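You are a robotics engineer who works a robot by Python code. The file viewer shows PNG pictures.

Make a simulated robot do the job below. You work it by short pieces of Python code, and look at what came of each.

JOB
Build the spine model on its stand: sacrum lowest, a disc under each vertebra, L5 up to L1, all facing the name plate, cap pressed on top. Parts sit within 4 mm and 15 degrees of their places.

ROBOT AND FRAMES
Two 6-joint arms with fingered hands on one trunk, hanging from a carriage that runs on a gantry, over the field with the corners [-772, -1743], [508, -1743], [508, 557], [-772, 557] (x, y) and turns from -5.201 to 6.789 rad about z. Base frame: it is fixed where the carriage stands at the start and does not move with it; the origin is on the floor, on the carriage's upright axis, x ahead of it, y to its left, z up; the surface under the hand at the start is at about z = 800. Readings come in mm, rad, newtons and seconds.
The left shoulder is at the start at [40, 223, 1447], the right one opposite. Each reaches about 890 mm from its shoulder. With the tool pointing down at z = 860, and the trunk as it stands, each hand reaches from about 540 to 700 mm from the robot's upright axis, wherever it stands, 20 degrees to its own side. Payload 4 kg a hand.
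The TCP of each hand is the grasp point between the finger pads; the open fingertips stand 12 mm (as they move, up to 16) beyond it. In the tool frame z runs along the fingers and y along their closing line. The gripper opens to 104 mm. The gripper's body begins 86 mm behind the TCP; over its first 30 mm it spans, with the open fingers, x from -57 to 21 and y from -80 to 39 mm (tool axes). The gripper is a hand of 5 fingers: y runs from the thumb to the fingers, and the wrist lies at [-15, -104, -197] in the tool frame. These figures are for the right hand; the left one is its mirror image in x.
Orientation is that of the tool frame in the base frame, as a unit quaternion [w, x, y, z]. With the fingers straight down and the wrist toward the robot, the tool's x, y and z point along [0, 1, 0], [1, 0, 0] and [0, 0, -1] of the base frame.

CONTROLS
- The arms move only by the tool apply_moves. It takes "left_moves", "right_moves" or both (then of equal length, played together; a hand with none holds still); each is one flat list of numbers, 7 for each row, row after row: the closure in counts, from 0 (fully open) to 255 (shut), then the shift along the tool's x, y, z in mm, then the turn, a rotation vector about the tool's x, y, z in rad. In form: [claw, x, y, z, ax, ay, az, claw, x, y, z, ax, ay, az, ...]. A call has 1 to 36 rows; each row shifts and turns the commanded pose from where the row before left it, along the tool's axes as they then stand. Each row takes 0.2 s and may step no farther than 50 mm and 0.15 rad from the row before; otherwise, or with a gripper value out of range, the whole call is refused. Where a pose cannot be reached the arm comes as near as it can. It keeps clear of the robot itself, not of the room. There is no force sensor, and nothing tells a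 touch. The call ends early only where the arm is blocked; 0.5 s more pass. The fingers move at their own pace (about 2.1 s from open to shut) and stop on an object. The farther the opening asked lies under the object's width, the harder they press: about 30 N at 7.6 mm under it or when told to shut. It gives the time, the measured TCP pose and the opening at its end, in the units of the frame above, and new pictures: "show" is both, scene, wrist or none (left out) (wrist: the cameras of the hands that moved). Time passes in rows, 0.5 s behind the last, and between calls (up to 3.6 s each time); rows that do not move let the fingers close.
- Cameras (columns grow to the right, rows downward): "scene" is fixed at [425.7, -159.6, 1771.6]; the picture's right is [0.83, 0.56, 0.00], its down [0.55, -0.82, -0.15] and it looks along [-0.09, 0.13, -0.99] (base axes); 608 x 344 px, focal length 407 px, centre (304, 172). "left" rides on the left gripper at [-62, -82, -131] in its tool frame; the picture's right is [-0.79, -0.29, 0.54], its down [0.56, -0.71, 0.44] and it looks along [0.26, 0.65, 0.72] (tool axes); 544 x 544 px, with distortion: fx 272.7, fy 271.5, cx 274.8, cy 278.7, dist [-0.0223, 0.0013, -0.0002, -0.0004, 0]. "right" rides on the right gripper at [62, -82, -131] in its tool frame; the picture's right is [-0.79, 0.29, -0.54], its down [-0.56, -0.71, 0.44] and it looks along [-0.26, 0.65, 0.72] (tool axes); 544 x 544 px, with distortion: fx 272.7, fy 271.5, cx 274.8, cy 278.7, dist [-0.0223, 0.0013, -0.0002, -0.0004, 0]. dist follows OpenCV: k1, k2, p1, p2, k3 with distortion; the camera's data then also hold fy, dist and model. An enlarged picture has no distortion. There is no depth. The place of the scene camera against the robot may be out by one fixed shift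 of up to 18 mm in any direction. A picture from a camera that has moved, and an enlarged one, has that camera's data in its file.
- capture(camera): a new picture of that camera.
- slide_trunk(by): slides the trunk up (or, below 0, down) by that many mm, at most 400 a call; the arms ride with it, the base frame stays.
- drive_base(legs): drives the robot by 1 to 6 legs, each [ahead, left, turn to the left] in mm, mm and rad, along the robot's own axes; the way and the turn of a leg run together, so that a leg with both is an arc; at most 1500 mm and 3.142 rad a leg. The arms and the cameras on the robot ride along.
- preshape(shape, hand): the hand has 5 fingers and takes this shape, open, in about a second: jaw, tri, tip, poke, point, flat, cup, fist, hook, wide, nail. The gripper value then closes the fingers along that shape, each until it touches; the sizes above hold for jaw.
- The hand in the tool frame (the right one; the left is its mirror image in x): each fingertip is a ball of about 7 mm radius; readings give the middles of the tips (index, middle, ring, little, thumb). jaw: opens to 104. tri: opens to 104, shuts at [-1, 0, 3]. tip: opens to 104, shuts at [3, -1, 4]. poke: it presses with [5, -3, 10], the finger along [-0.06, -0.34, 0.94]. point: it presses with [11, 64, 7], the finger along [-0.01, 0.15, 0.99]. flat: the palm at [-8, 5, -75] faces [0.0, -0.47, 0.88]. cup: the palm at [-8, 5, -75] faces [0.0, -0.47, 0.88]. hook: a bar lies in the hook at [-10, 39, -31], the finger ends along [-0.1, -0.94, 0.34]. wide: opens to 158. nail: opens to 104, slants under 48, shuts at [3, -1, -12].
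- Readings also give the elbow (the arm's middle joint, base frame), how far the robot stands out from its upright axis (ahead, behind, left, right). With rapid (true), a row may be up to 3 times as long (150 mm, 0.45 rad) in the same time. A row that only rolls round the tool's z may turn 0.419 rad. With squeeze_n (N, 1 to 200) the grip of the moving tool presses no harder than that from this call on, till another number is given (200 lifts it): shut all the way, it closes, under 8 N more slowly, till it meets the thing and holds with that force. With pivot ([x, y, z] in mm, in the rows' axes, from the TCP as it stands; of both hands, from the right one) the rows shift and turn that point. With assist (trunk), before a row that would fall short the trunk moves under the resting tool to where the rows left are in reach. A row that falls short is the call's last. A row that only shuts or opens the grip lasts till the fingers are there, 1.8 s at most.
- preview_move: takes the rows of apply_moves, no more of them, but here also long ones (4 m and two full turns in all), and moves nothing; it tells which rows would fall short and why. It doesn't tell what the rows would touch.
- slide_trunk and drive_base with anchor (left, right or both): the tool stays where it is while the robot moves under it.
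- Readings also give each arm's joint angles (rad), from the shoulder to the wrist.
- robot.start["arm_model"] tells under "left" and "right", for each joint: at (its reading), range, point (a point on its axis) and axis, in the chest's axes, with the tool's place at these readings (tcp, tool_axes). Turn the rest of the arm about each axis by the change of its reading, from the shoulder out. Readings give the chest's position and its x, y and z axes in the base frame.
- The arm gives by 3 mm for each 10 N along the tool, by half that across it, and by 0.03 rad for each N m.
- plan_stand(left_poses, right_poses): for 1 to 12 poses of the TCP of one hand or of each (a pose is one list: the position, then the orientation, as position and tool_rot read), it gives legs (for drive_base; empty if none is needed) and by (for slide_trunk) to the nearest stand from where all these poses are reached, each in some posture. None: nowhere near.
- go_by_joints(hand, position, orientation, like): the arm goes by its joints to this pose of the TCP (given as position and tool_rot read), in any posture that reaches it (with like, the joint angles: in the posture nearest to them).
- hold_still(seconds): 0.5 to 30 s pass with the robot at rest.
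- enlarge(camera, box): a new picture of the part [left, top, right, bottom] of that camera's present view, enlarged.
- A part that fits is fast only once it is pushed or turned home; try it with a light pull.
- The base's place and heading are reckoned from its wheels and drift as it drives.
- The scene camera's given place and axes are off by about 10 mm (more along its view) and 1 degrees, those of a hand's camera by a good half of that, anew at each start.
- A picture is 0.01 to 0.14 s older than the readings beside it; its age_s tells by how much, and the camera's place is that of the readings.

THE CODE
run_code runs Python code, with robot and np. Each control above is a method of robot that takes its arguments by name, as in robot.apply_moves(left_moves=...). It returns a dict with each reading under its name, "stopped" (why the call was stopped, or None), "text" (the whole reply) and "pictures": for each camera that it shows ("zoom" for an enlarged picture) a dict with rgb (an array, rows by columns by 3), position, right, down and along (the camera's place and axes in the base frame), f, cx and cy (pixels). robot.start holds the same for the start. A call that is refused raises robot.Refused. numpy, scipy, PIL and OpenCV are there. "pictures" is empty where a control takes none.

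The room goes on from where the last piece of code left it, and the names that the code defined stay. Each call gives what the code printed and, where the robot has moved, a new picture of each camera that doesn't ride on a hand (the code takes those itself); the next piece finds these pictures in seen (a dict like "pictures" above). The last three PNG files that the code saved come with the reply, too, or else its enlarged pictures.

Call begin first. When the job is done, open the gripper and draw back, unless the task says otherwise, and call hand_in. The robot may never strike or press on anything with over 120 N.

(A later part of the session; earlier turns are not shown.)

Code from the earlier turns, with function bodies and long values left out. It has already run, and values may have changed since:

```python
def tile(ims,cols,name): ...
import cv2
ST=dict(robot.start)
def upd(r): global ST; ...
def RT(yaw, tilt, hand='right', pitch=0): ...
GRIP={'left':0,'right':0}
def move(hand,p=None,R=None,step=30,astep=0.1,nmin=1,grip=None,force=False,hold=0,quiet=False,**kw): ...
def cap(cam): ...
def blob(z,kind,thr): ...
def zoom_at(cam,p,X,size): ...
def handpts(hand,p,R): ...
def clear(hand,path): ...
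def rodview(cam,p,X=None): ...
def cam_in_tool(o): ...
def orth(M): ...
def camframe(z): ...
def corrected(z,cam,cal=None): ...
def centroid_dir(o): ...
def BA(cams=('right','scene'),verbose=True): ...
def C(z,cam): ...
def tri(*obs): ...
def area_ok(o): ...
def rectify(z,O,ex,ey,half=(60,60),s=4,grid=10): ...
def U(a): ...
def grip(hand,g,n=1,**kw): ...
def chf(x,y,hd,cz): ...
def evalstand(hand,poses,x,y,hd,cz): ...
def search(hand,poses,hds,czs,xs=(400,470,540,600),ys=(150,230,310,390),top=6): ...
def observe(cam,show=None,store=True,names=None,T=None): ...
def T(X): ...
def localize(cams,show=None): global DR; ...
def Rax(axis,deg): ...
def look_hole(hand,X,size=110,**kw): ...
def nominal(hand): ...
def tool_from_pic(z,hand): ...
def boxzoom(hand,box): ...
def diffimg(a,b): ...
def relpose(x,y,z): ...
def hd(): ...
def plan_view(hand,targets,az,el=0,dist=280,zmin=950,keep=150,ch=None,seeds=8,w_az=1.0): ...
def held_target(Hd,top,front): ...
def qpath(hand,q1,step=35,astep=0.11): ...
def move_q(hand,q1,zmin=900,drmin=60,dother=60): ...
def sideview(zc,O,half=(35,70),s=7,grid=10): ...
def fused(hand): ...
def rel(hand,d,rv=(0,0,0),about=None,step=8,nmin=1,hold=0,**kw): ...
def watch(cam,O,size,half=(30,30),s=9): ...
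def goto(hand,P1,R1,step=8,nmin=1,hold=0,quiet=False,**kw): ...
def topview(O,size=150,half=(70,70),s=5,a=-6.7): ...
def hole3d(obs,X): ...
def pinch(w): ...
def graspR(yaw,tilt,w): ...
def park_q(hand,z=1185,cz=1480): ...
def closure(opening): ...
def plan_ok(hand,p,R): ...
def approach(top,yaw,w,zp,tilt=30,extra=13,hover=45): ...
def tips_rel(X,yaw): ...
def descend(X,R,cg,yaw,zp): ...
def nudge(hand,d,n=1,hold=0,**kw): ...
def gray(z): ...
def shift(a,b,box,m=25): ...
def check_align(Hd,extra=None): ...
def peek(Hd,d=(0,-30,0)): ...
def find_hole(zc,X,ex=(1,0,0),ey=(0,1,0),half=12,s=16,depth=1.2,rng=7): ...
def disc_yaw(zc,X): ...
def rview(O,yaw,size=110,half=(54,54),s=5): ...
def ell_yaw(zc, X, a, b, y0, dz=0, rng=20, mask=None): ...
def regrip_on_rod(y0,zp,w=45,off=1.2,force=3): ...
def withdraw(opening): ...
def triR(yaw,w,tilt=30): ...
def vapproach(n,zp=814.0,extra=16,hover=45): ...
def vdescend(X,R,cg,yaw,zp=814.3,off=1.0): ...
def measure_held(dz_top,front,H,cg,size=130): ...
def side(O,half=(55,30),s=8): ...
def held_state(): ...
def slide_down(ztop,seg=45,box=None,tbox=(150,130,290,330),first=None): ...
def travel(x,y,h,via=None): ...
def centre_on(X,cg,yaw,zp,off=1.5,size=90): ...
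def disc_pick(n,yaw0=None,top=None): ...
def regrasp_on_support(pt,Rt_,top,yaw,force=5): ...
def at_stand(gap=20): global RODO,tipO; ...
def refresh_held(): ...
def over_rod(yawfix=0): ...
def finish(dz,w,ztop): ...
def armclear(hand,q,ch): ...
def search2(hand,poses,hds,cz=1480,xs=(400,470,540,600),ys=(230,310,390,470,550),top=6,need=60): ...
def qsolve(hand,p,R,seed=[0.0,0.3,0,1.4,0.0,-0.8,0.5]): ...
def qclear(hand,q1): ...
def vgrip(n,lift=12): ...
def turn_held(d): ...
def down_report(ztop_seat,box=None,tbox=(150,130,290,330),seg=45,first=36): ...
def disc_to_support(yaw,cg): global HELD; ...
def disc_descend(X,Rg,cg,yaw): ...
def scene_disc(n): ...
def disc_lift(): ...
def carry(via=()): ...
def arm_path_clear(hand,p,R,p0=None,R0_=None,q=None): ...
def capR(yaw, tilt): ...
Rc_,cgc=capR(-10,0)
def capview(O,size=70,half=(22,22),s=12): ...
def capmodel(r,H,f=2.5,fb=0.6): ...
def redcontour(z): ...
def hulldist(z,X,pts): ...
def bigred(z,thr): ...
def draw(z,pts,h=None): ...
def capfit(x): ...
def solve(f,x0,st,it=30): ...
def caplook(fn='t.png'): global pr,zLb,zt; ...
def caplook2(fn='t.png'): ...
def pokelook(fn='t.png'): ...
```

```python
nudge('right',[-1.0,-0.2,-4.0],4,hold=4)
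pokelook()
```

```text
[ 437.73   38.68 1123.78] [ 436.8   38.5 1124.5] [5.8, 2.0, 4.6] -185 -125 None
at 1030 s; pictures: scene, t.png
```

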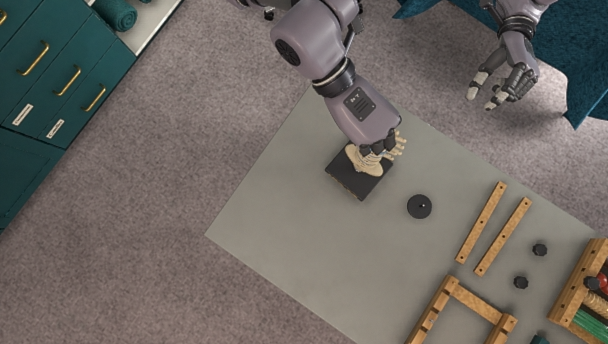

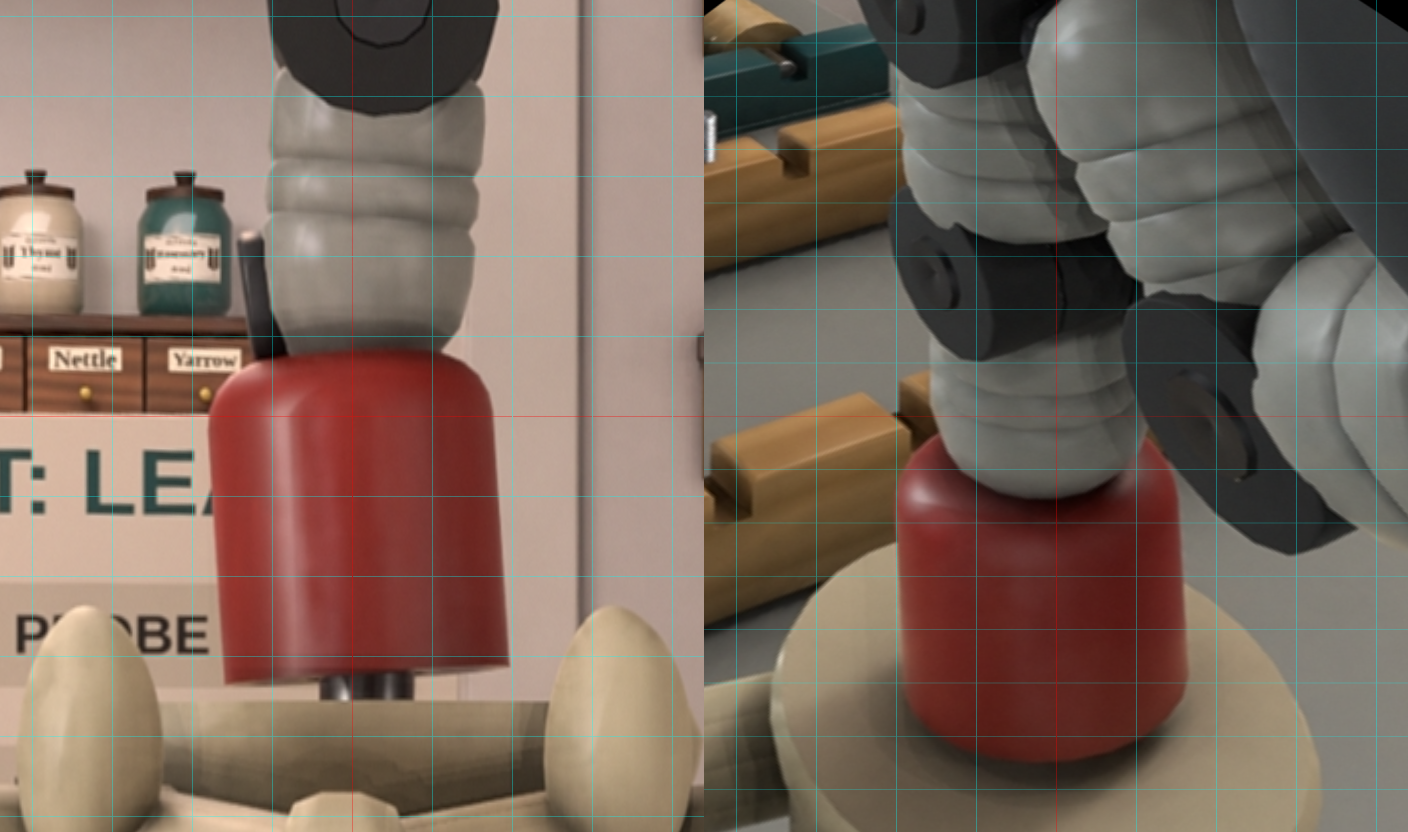

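```python
nudge('right',[1.9,0.2,10],5); nudge('right',[0,0,10],2,hold=3)
pokelook()
```

```text
[ 439.21   38.6  1136.14] [ 438.8   38.3 1135.6] [4.8, 0.0, 3.2] -185 -126 None
at 1032 s; pictures: scene, t.png
```

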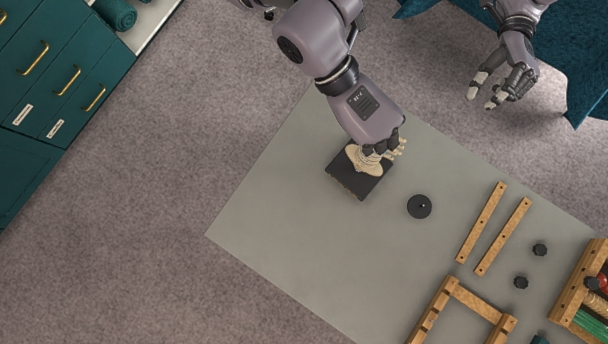

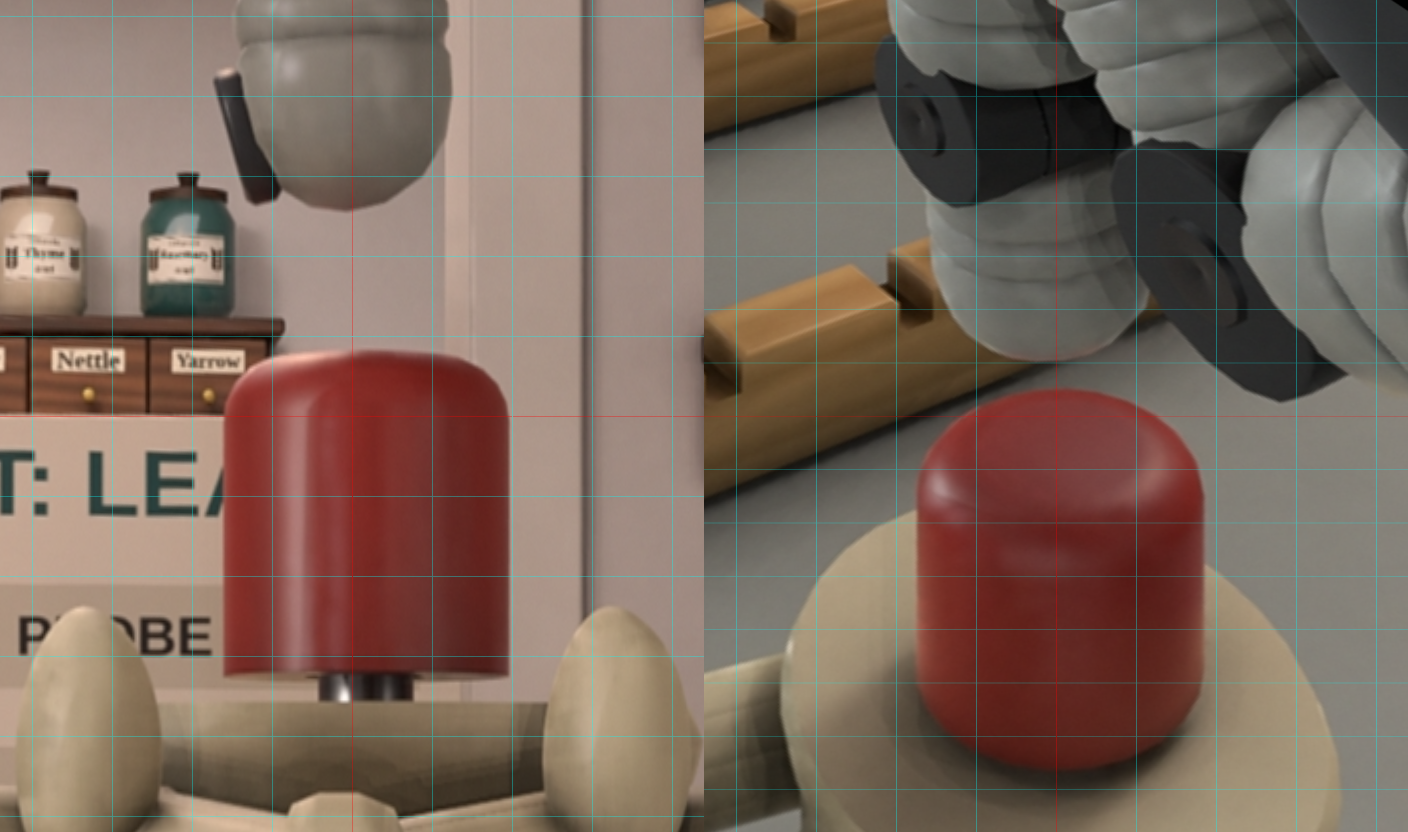

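```python
nudge('right',[0,0,45],4)
upd(robot.preshape(shape='tri',hand='right')); GRIP['right']=closure(40)
grip('right',closure(40),1)
cgt=np.array([-1.5,1.0,3.5]); CAPC=np.array([440.7,42.6,1109.0])
goto('right',CAPC+[0,0,50]-Rc_@cgt,Rc_,step=12,nmin=4,quiet=True)
goto('right',CAPC+[0,0,15]-Rc_@cgt,Rc_,step=8,quiet=True)
goto('right',CAPC-Rc_@cgt,Rc_,step=4,hold=1)
grip('right',closure(25),2)
caplook2(); print(ST['right_fingertips'])
```

```text
right [ 440.58   46.32 1113.57] err [0.77 2.04 1.12] rot [0.24 0.29 0.3 ] open 40.6
[ 440.62   46.12 1113.89] 25.4 -185.02393067440485 -135.4456324394014
[[6.9, 18.8, 3.9], [-9.7, 18.8, 4.1], [-26.8, -7.1, -54.9], [-42.2, -9.8, -61.8], [0.1, -20.3, 1.6]]
at 1041 s; pictures: scene, t.png
```

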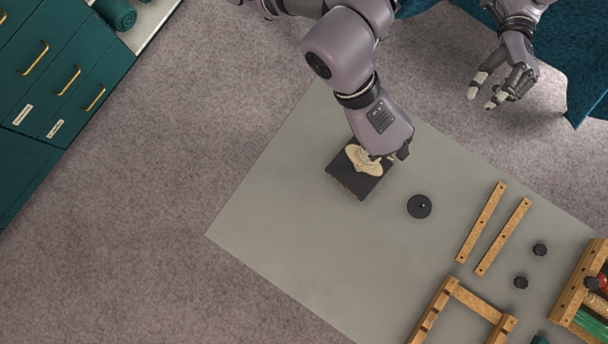

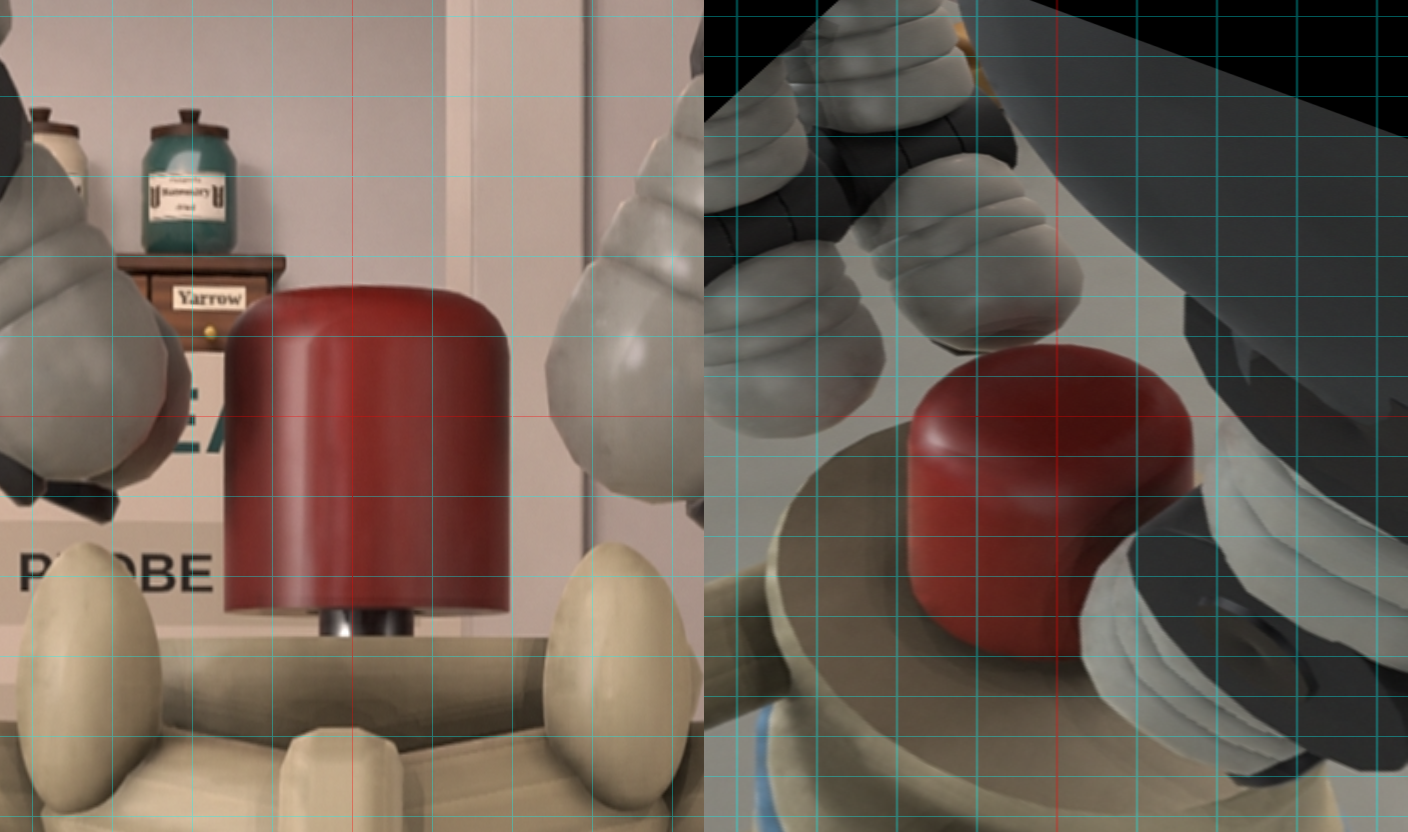

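```python
nudge('right',[-1.2,-1.6,-2.5],2,hold=1)
grip('right',closure(19),2); grip('right',255,4,squeeze_n=2)
caplook2('t0.png'); print(ST['right_fingertips'])
nudge('right',[0,0,3],3,hold=3)
caplook2(); print(ST['right_fingertips'])
```

```text
[ 438.88   43.85 1111.9 ] 13.6 -185.0415030789025 -134.0995204419757
[[6.5, 14.2, 4.0], [-9.8, 13.4, 4.0], [-25.7, -6.6, -60.5], [-42.1, -8.9, -65.3], [1.1, -14.1, 2.9]]
[ 438.94   43.99 1112.63] 12.1 -185.13205948427174 -134.33877808854325
[[6.5, 14.2, 4.0], [-10.0, 12.4, 2.2], [-26.6, -5.9, -58.8], [-42.0, -9.9, -64.8], [1.1, -14.1, 2.9]]
at 1046 s; pictures: scene, t0.png, t.png
```

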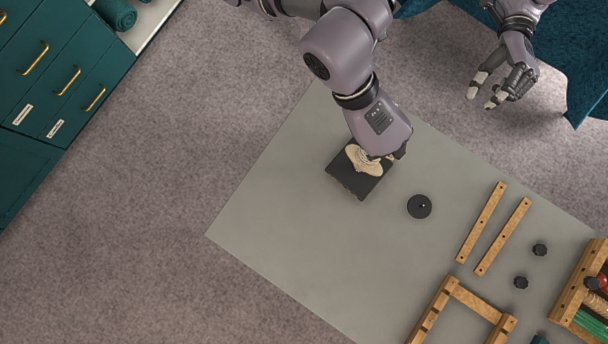

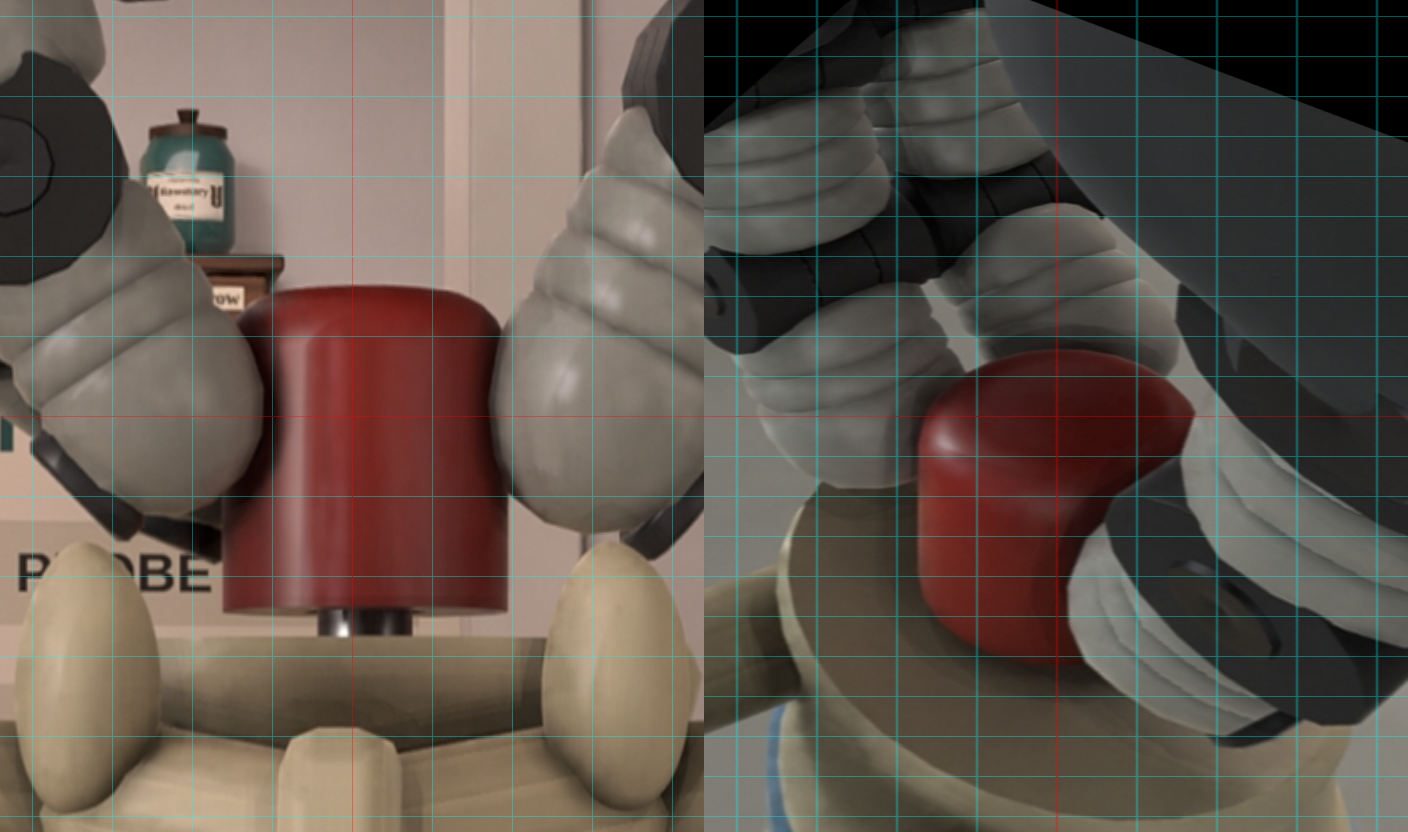

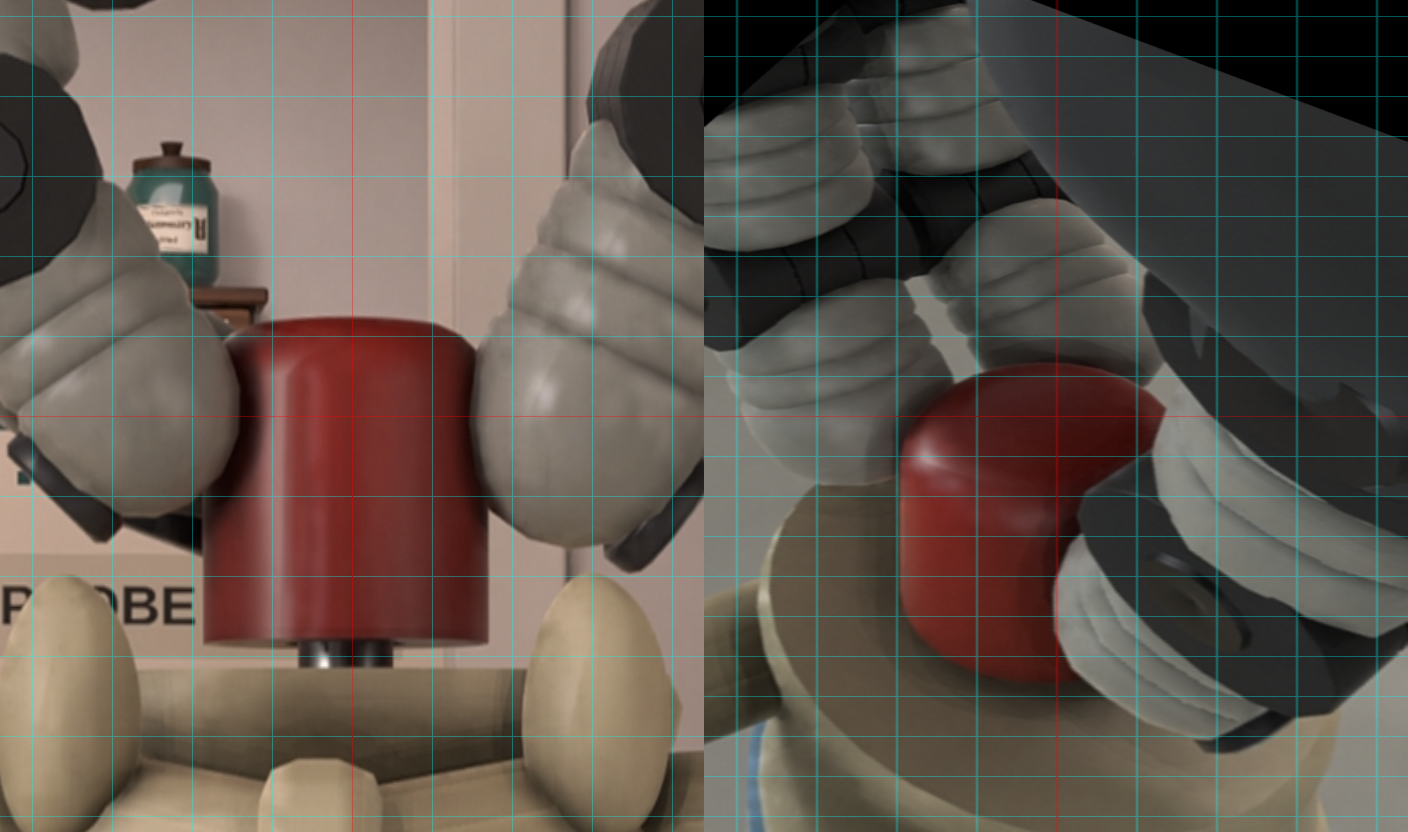

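```python
nudge('right',[0,0,-1],1)
grip('right',closure(24),2); grip('right',closure(45),2,squeeze_n=200)
nudge('right',[0,0,60],6,hold=1)
caplook2('t0.png')
move('right',[470,-150,1185],step=25,quiet=True)
imL,zL,a=watch('left',np.array([440.8,42.5,965]),360,(80,170),4)
im1,zS=topview([441.2,41.9,1095],size=200,half=(85,85),s=5)
tile([imL,im1],2,'t.png')
```

```text
[ 437.96   43.6  1172.37] 42.9 -185.17183075958567 -133.82937642710408
at 1053 s; pictures: scene, t0.png, t.png
```

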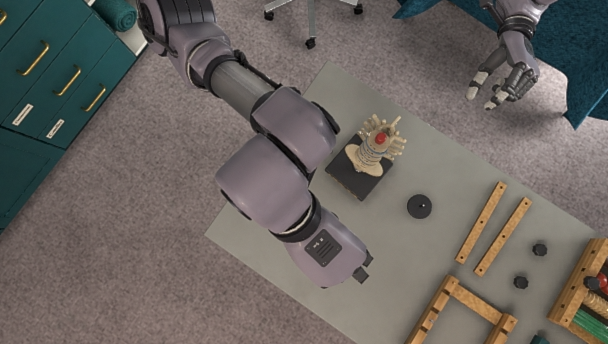

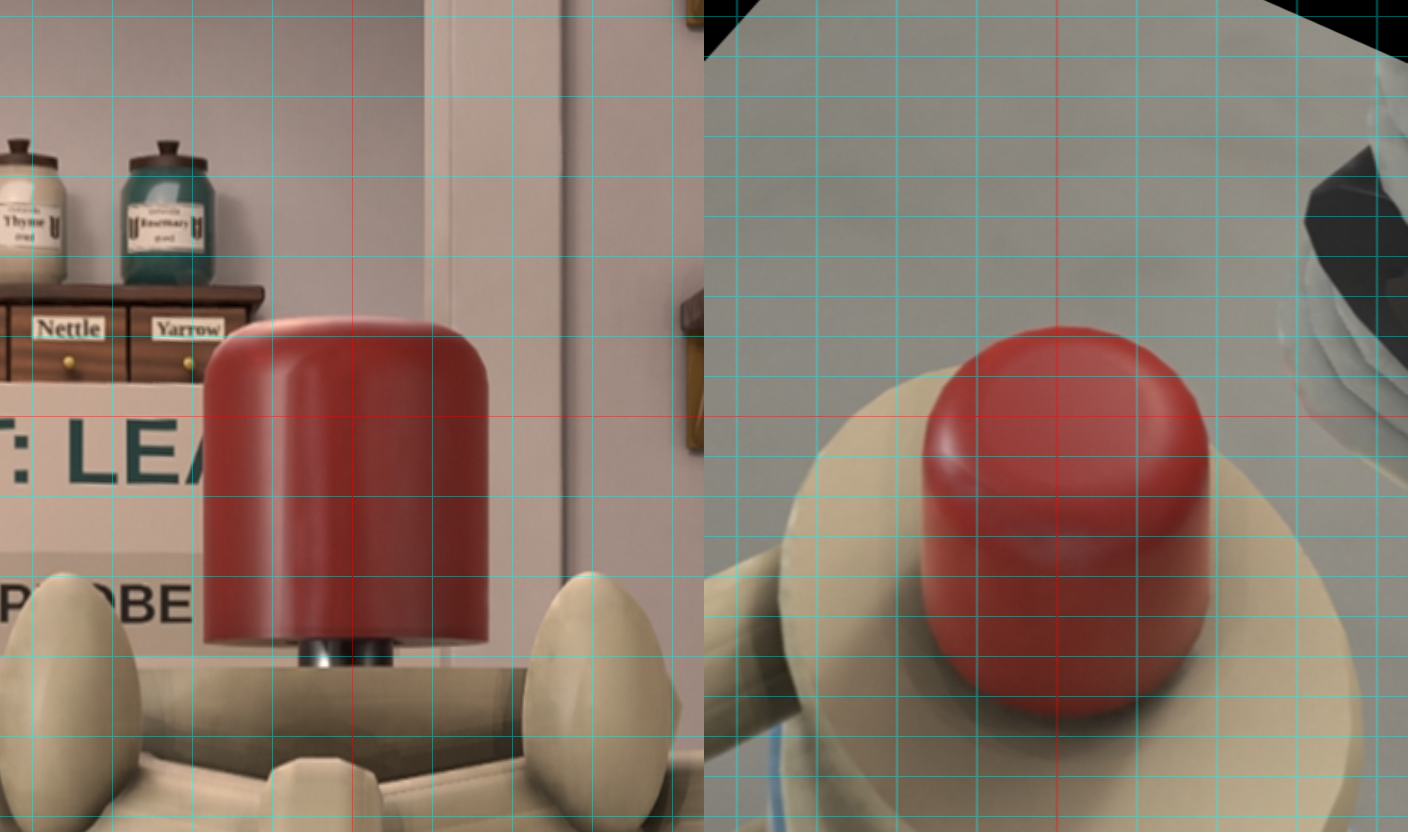

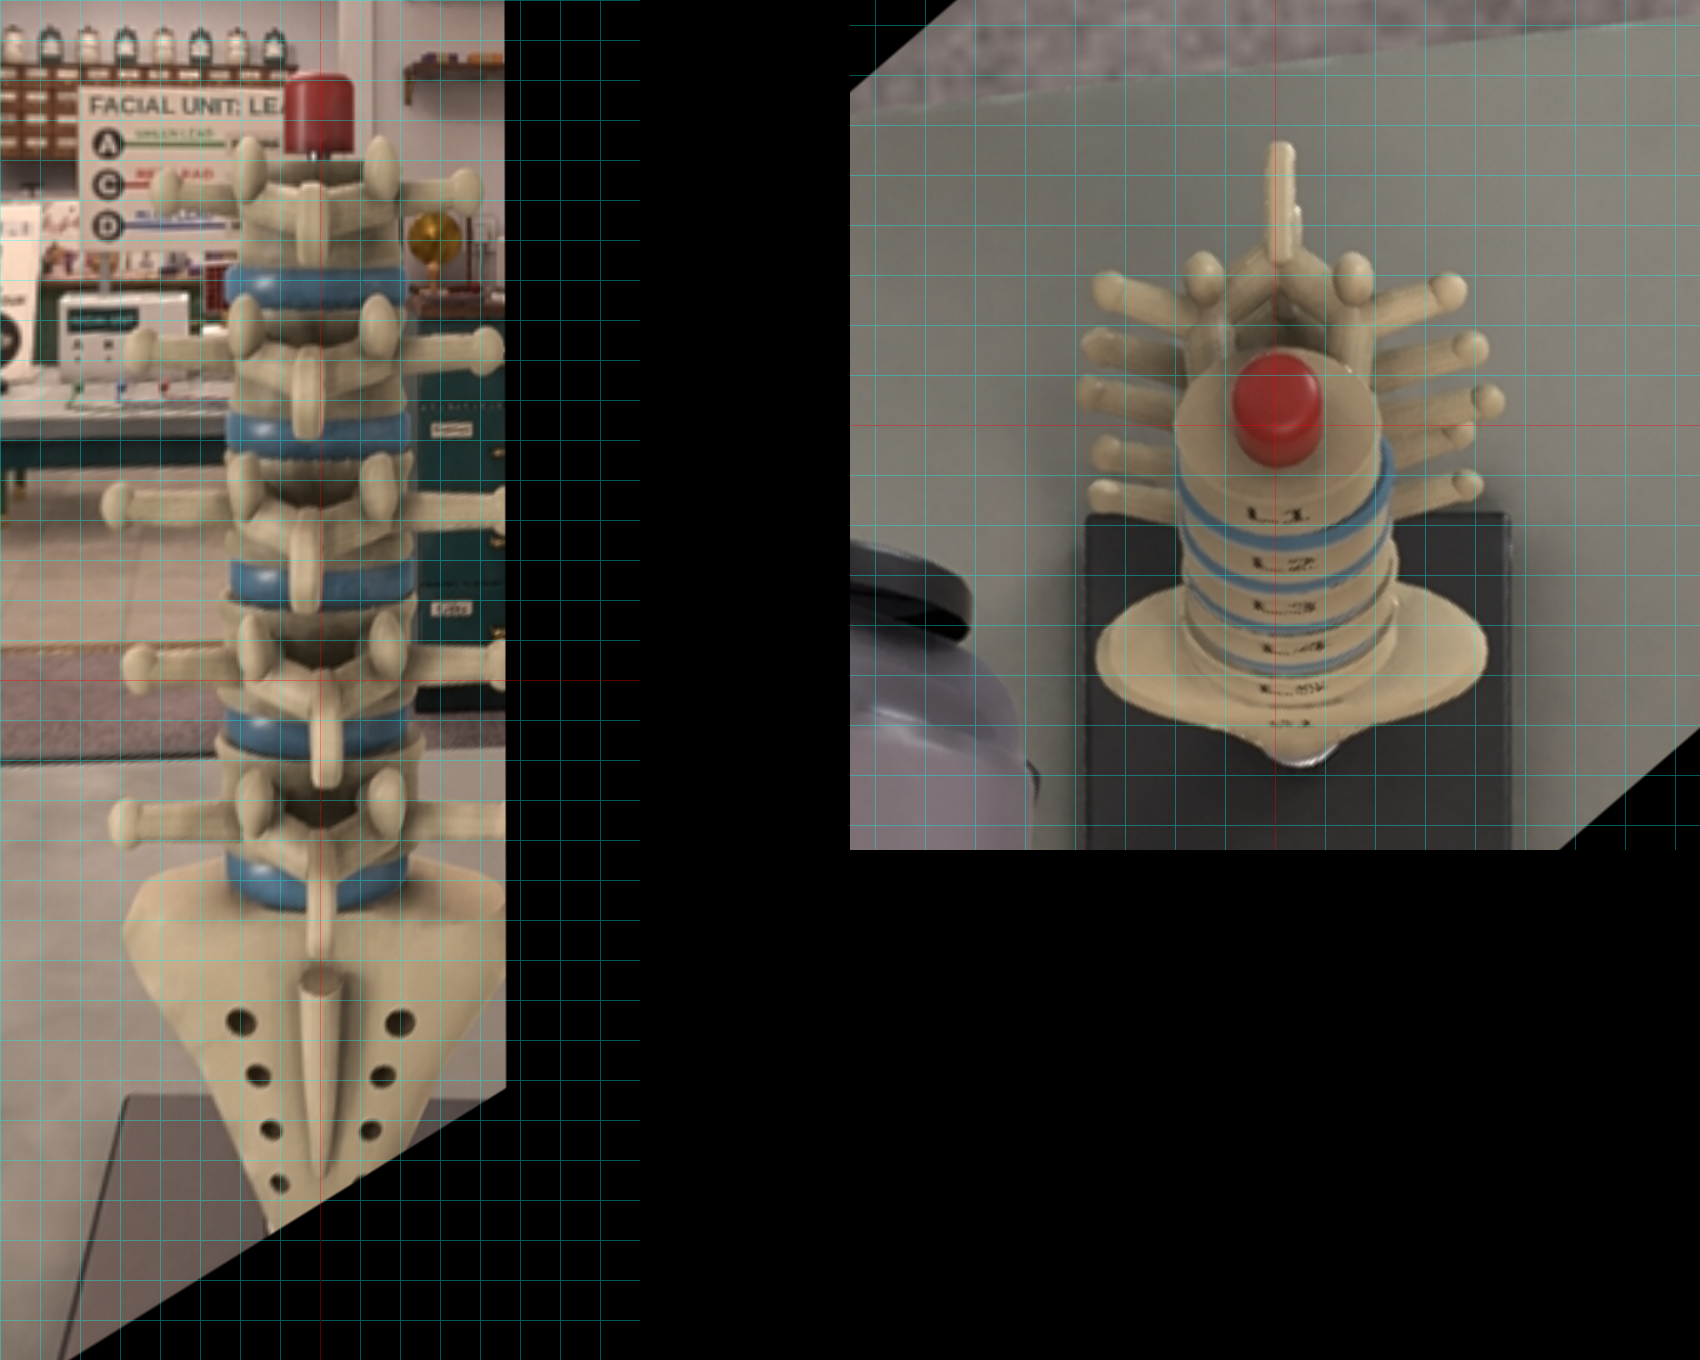

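```python
travel(-130,-32,22,via=[(-130,300,-5)])
GRIP['right']=0; GRIP['left']=0
upd(robot.apply_moves(left_moves=[0.,0,0,0,0,0,0],right_moves=[0.,0,0,0,0,0,0]))
Rv=RT(35,30); pv=np.array([440,-215,1010.]); pl_=plan_ok('right',pv,Rv); print(pl_)
if pl_[0][0] and pl_[1][1]>80: move('right',pv,Rv,step=30,hold=1)
pr=cap('right'); sc=cap('scene')
s0=robot.start['pictures']['scene']['rgb']
tile([np.asarray(s0),np.asarray(sc['rgb']),pr['rgb']],3,'t.png')
```

```text
rows 18 zmin 1008 rod 240 other 381
left [ 555.2  673.8 1186.2] [0.325, 0.693, 0.0, 1.82, 1.182, -1.379, 0.258]
rows 6 zmin 1173 rod 88 other 619
right [ 436.2    6.5 1183.4] [0.33, 0.682, 0.0, 1.813, 1.168, -1.382, 0.255]
base [-128.0, 303.5, -0.09] chest [-126.6, 305.6, 1479.6] R [382.2, -80.3, 1184.7] L [439.3, 597.6, 1185.6]
base [-127.6, -29.7, 0.385] chest [-125.8, -29.8, 1479.9] R [502.8, -137.5, 1185.2] L [244.4, 488.5, 1186.4]
((True, array([-0.03,  0.75,  0.  ,  1.63,  1.38, -1.04, -0.18]), (np.float64(0.69), np.float64(0.08))), (999, 176))
right at [ 437.9 -214.4 1011.5] err [-2.1  0.6  1.5] rot err [ 0.23 -0.16 -0.11] open 98.3 (np.float64(0.69), np.float64(0.08))
at 1072 s; pictures: scene, t.png
```

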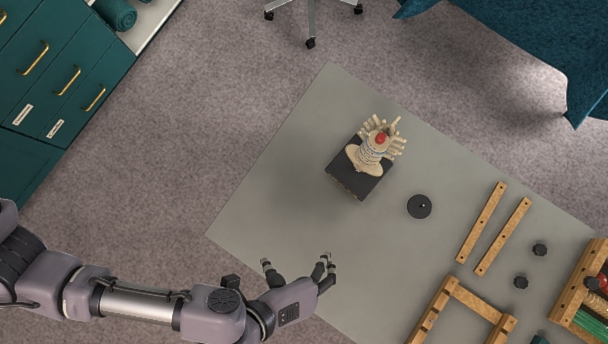

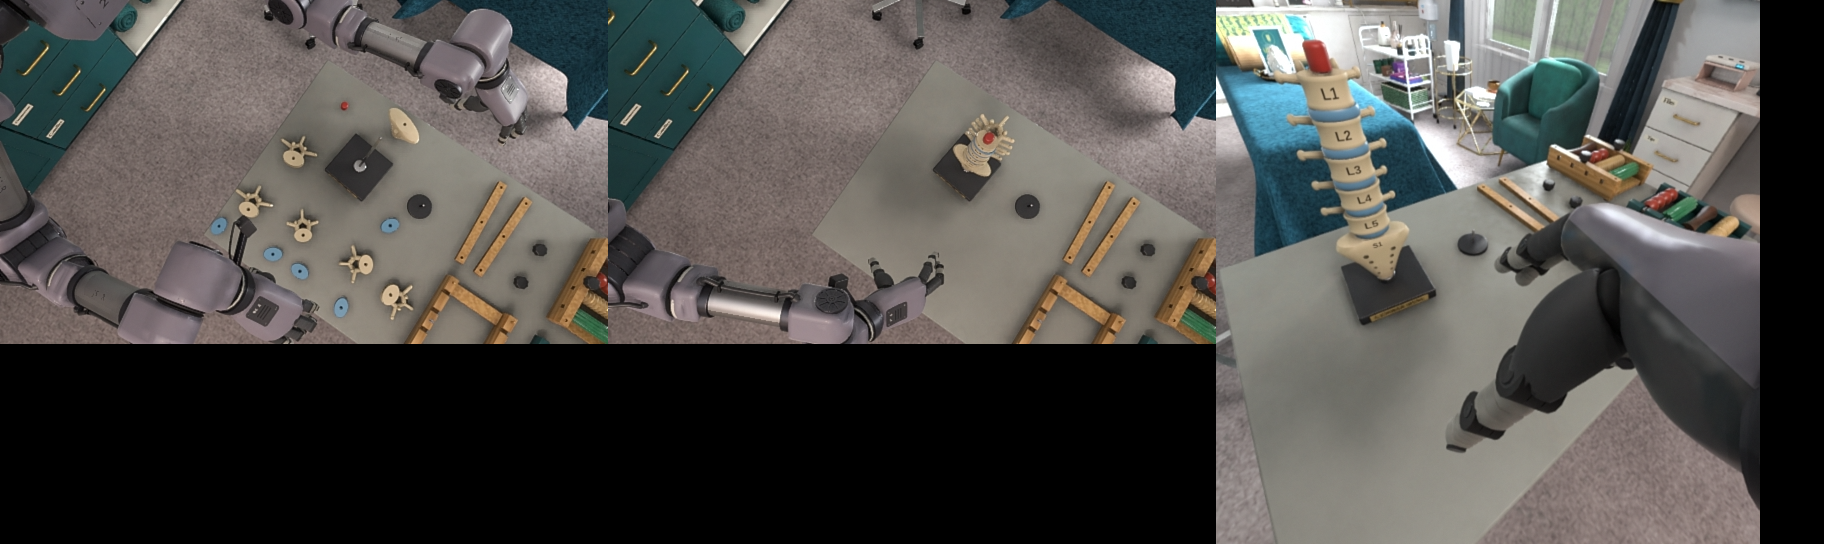

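```python
imF,zF,a=watch('right',np.array([440.8,42.5,955]),330,(75,180),3.5)
move('right',[400,-260,1120],step=30,hold=1)
upd(robot.hold_still(seconds=2))
print(ST['right_opening'],ST['left_opening'],ST['right_position'],ST['left_position'],a)
tile([imF,cv2.resize(np.asarray(zF['rgb']).astype(np.uint8),(1000,1000))],2,'t.png')
```

```text
right at [ 403.4 -258.1 1114.7] err [ 3.4  1.9 -5.3] rot err [-0.33  0.14  0.03] open 98.3 (np.float64(0.13), np.float64(0.91))
98.3 99.0 [403.3, -258.2, 1114.7] [244.2, 489.0, 1186.5] -11.667448886546964
at 1076 s; pictures: scene, t.png
```

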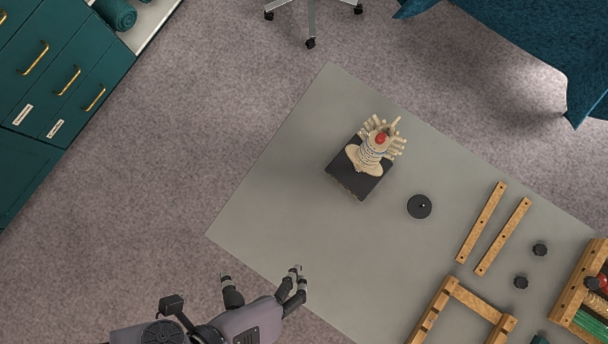

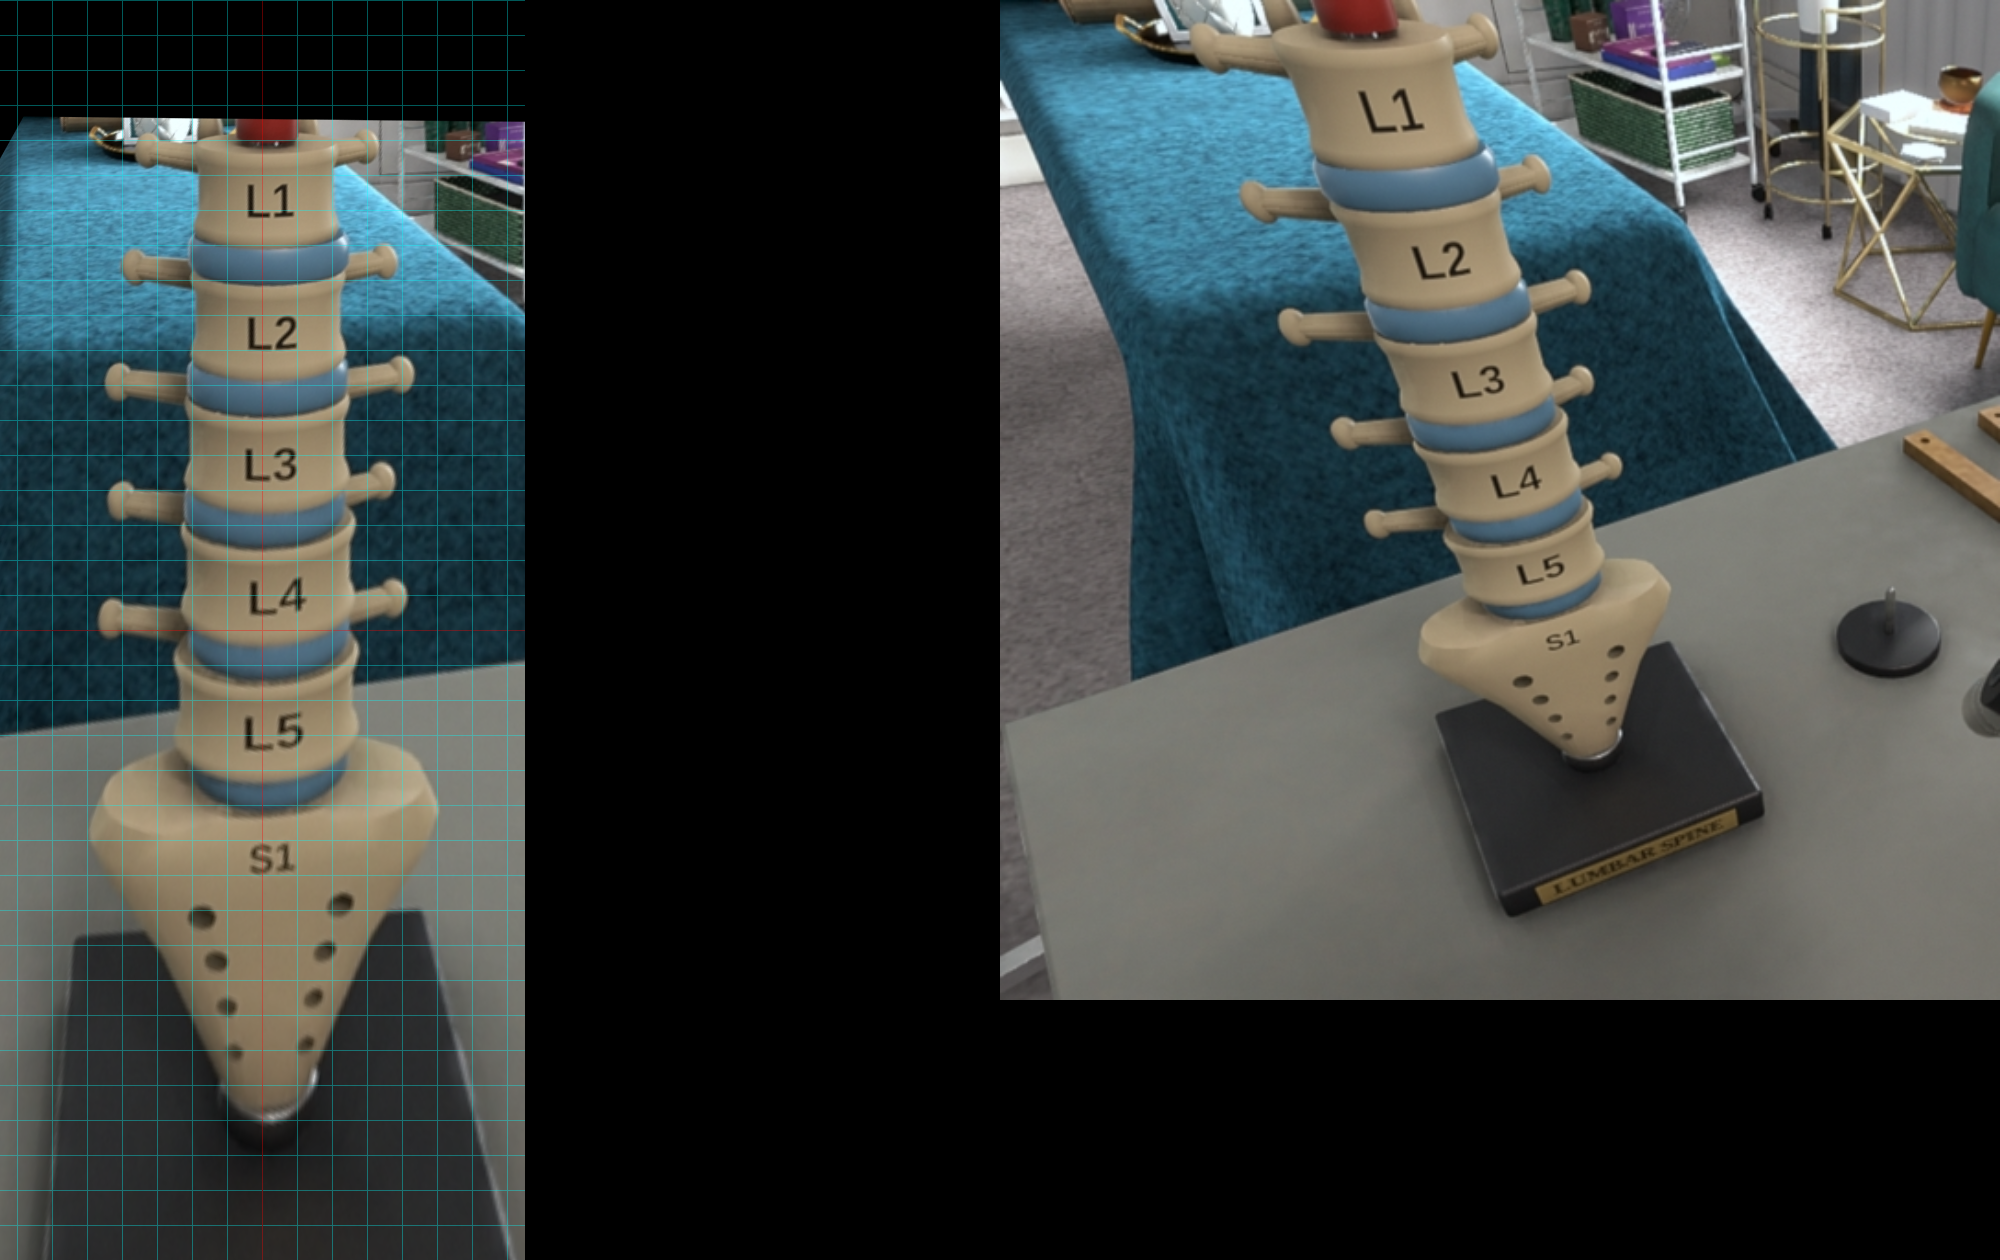

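Request:
hand_in()

```text
Handed in.
```

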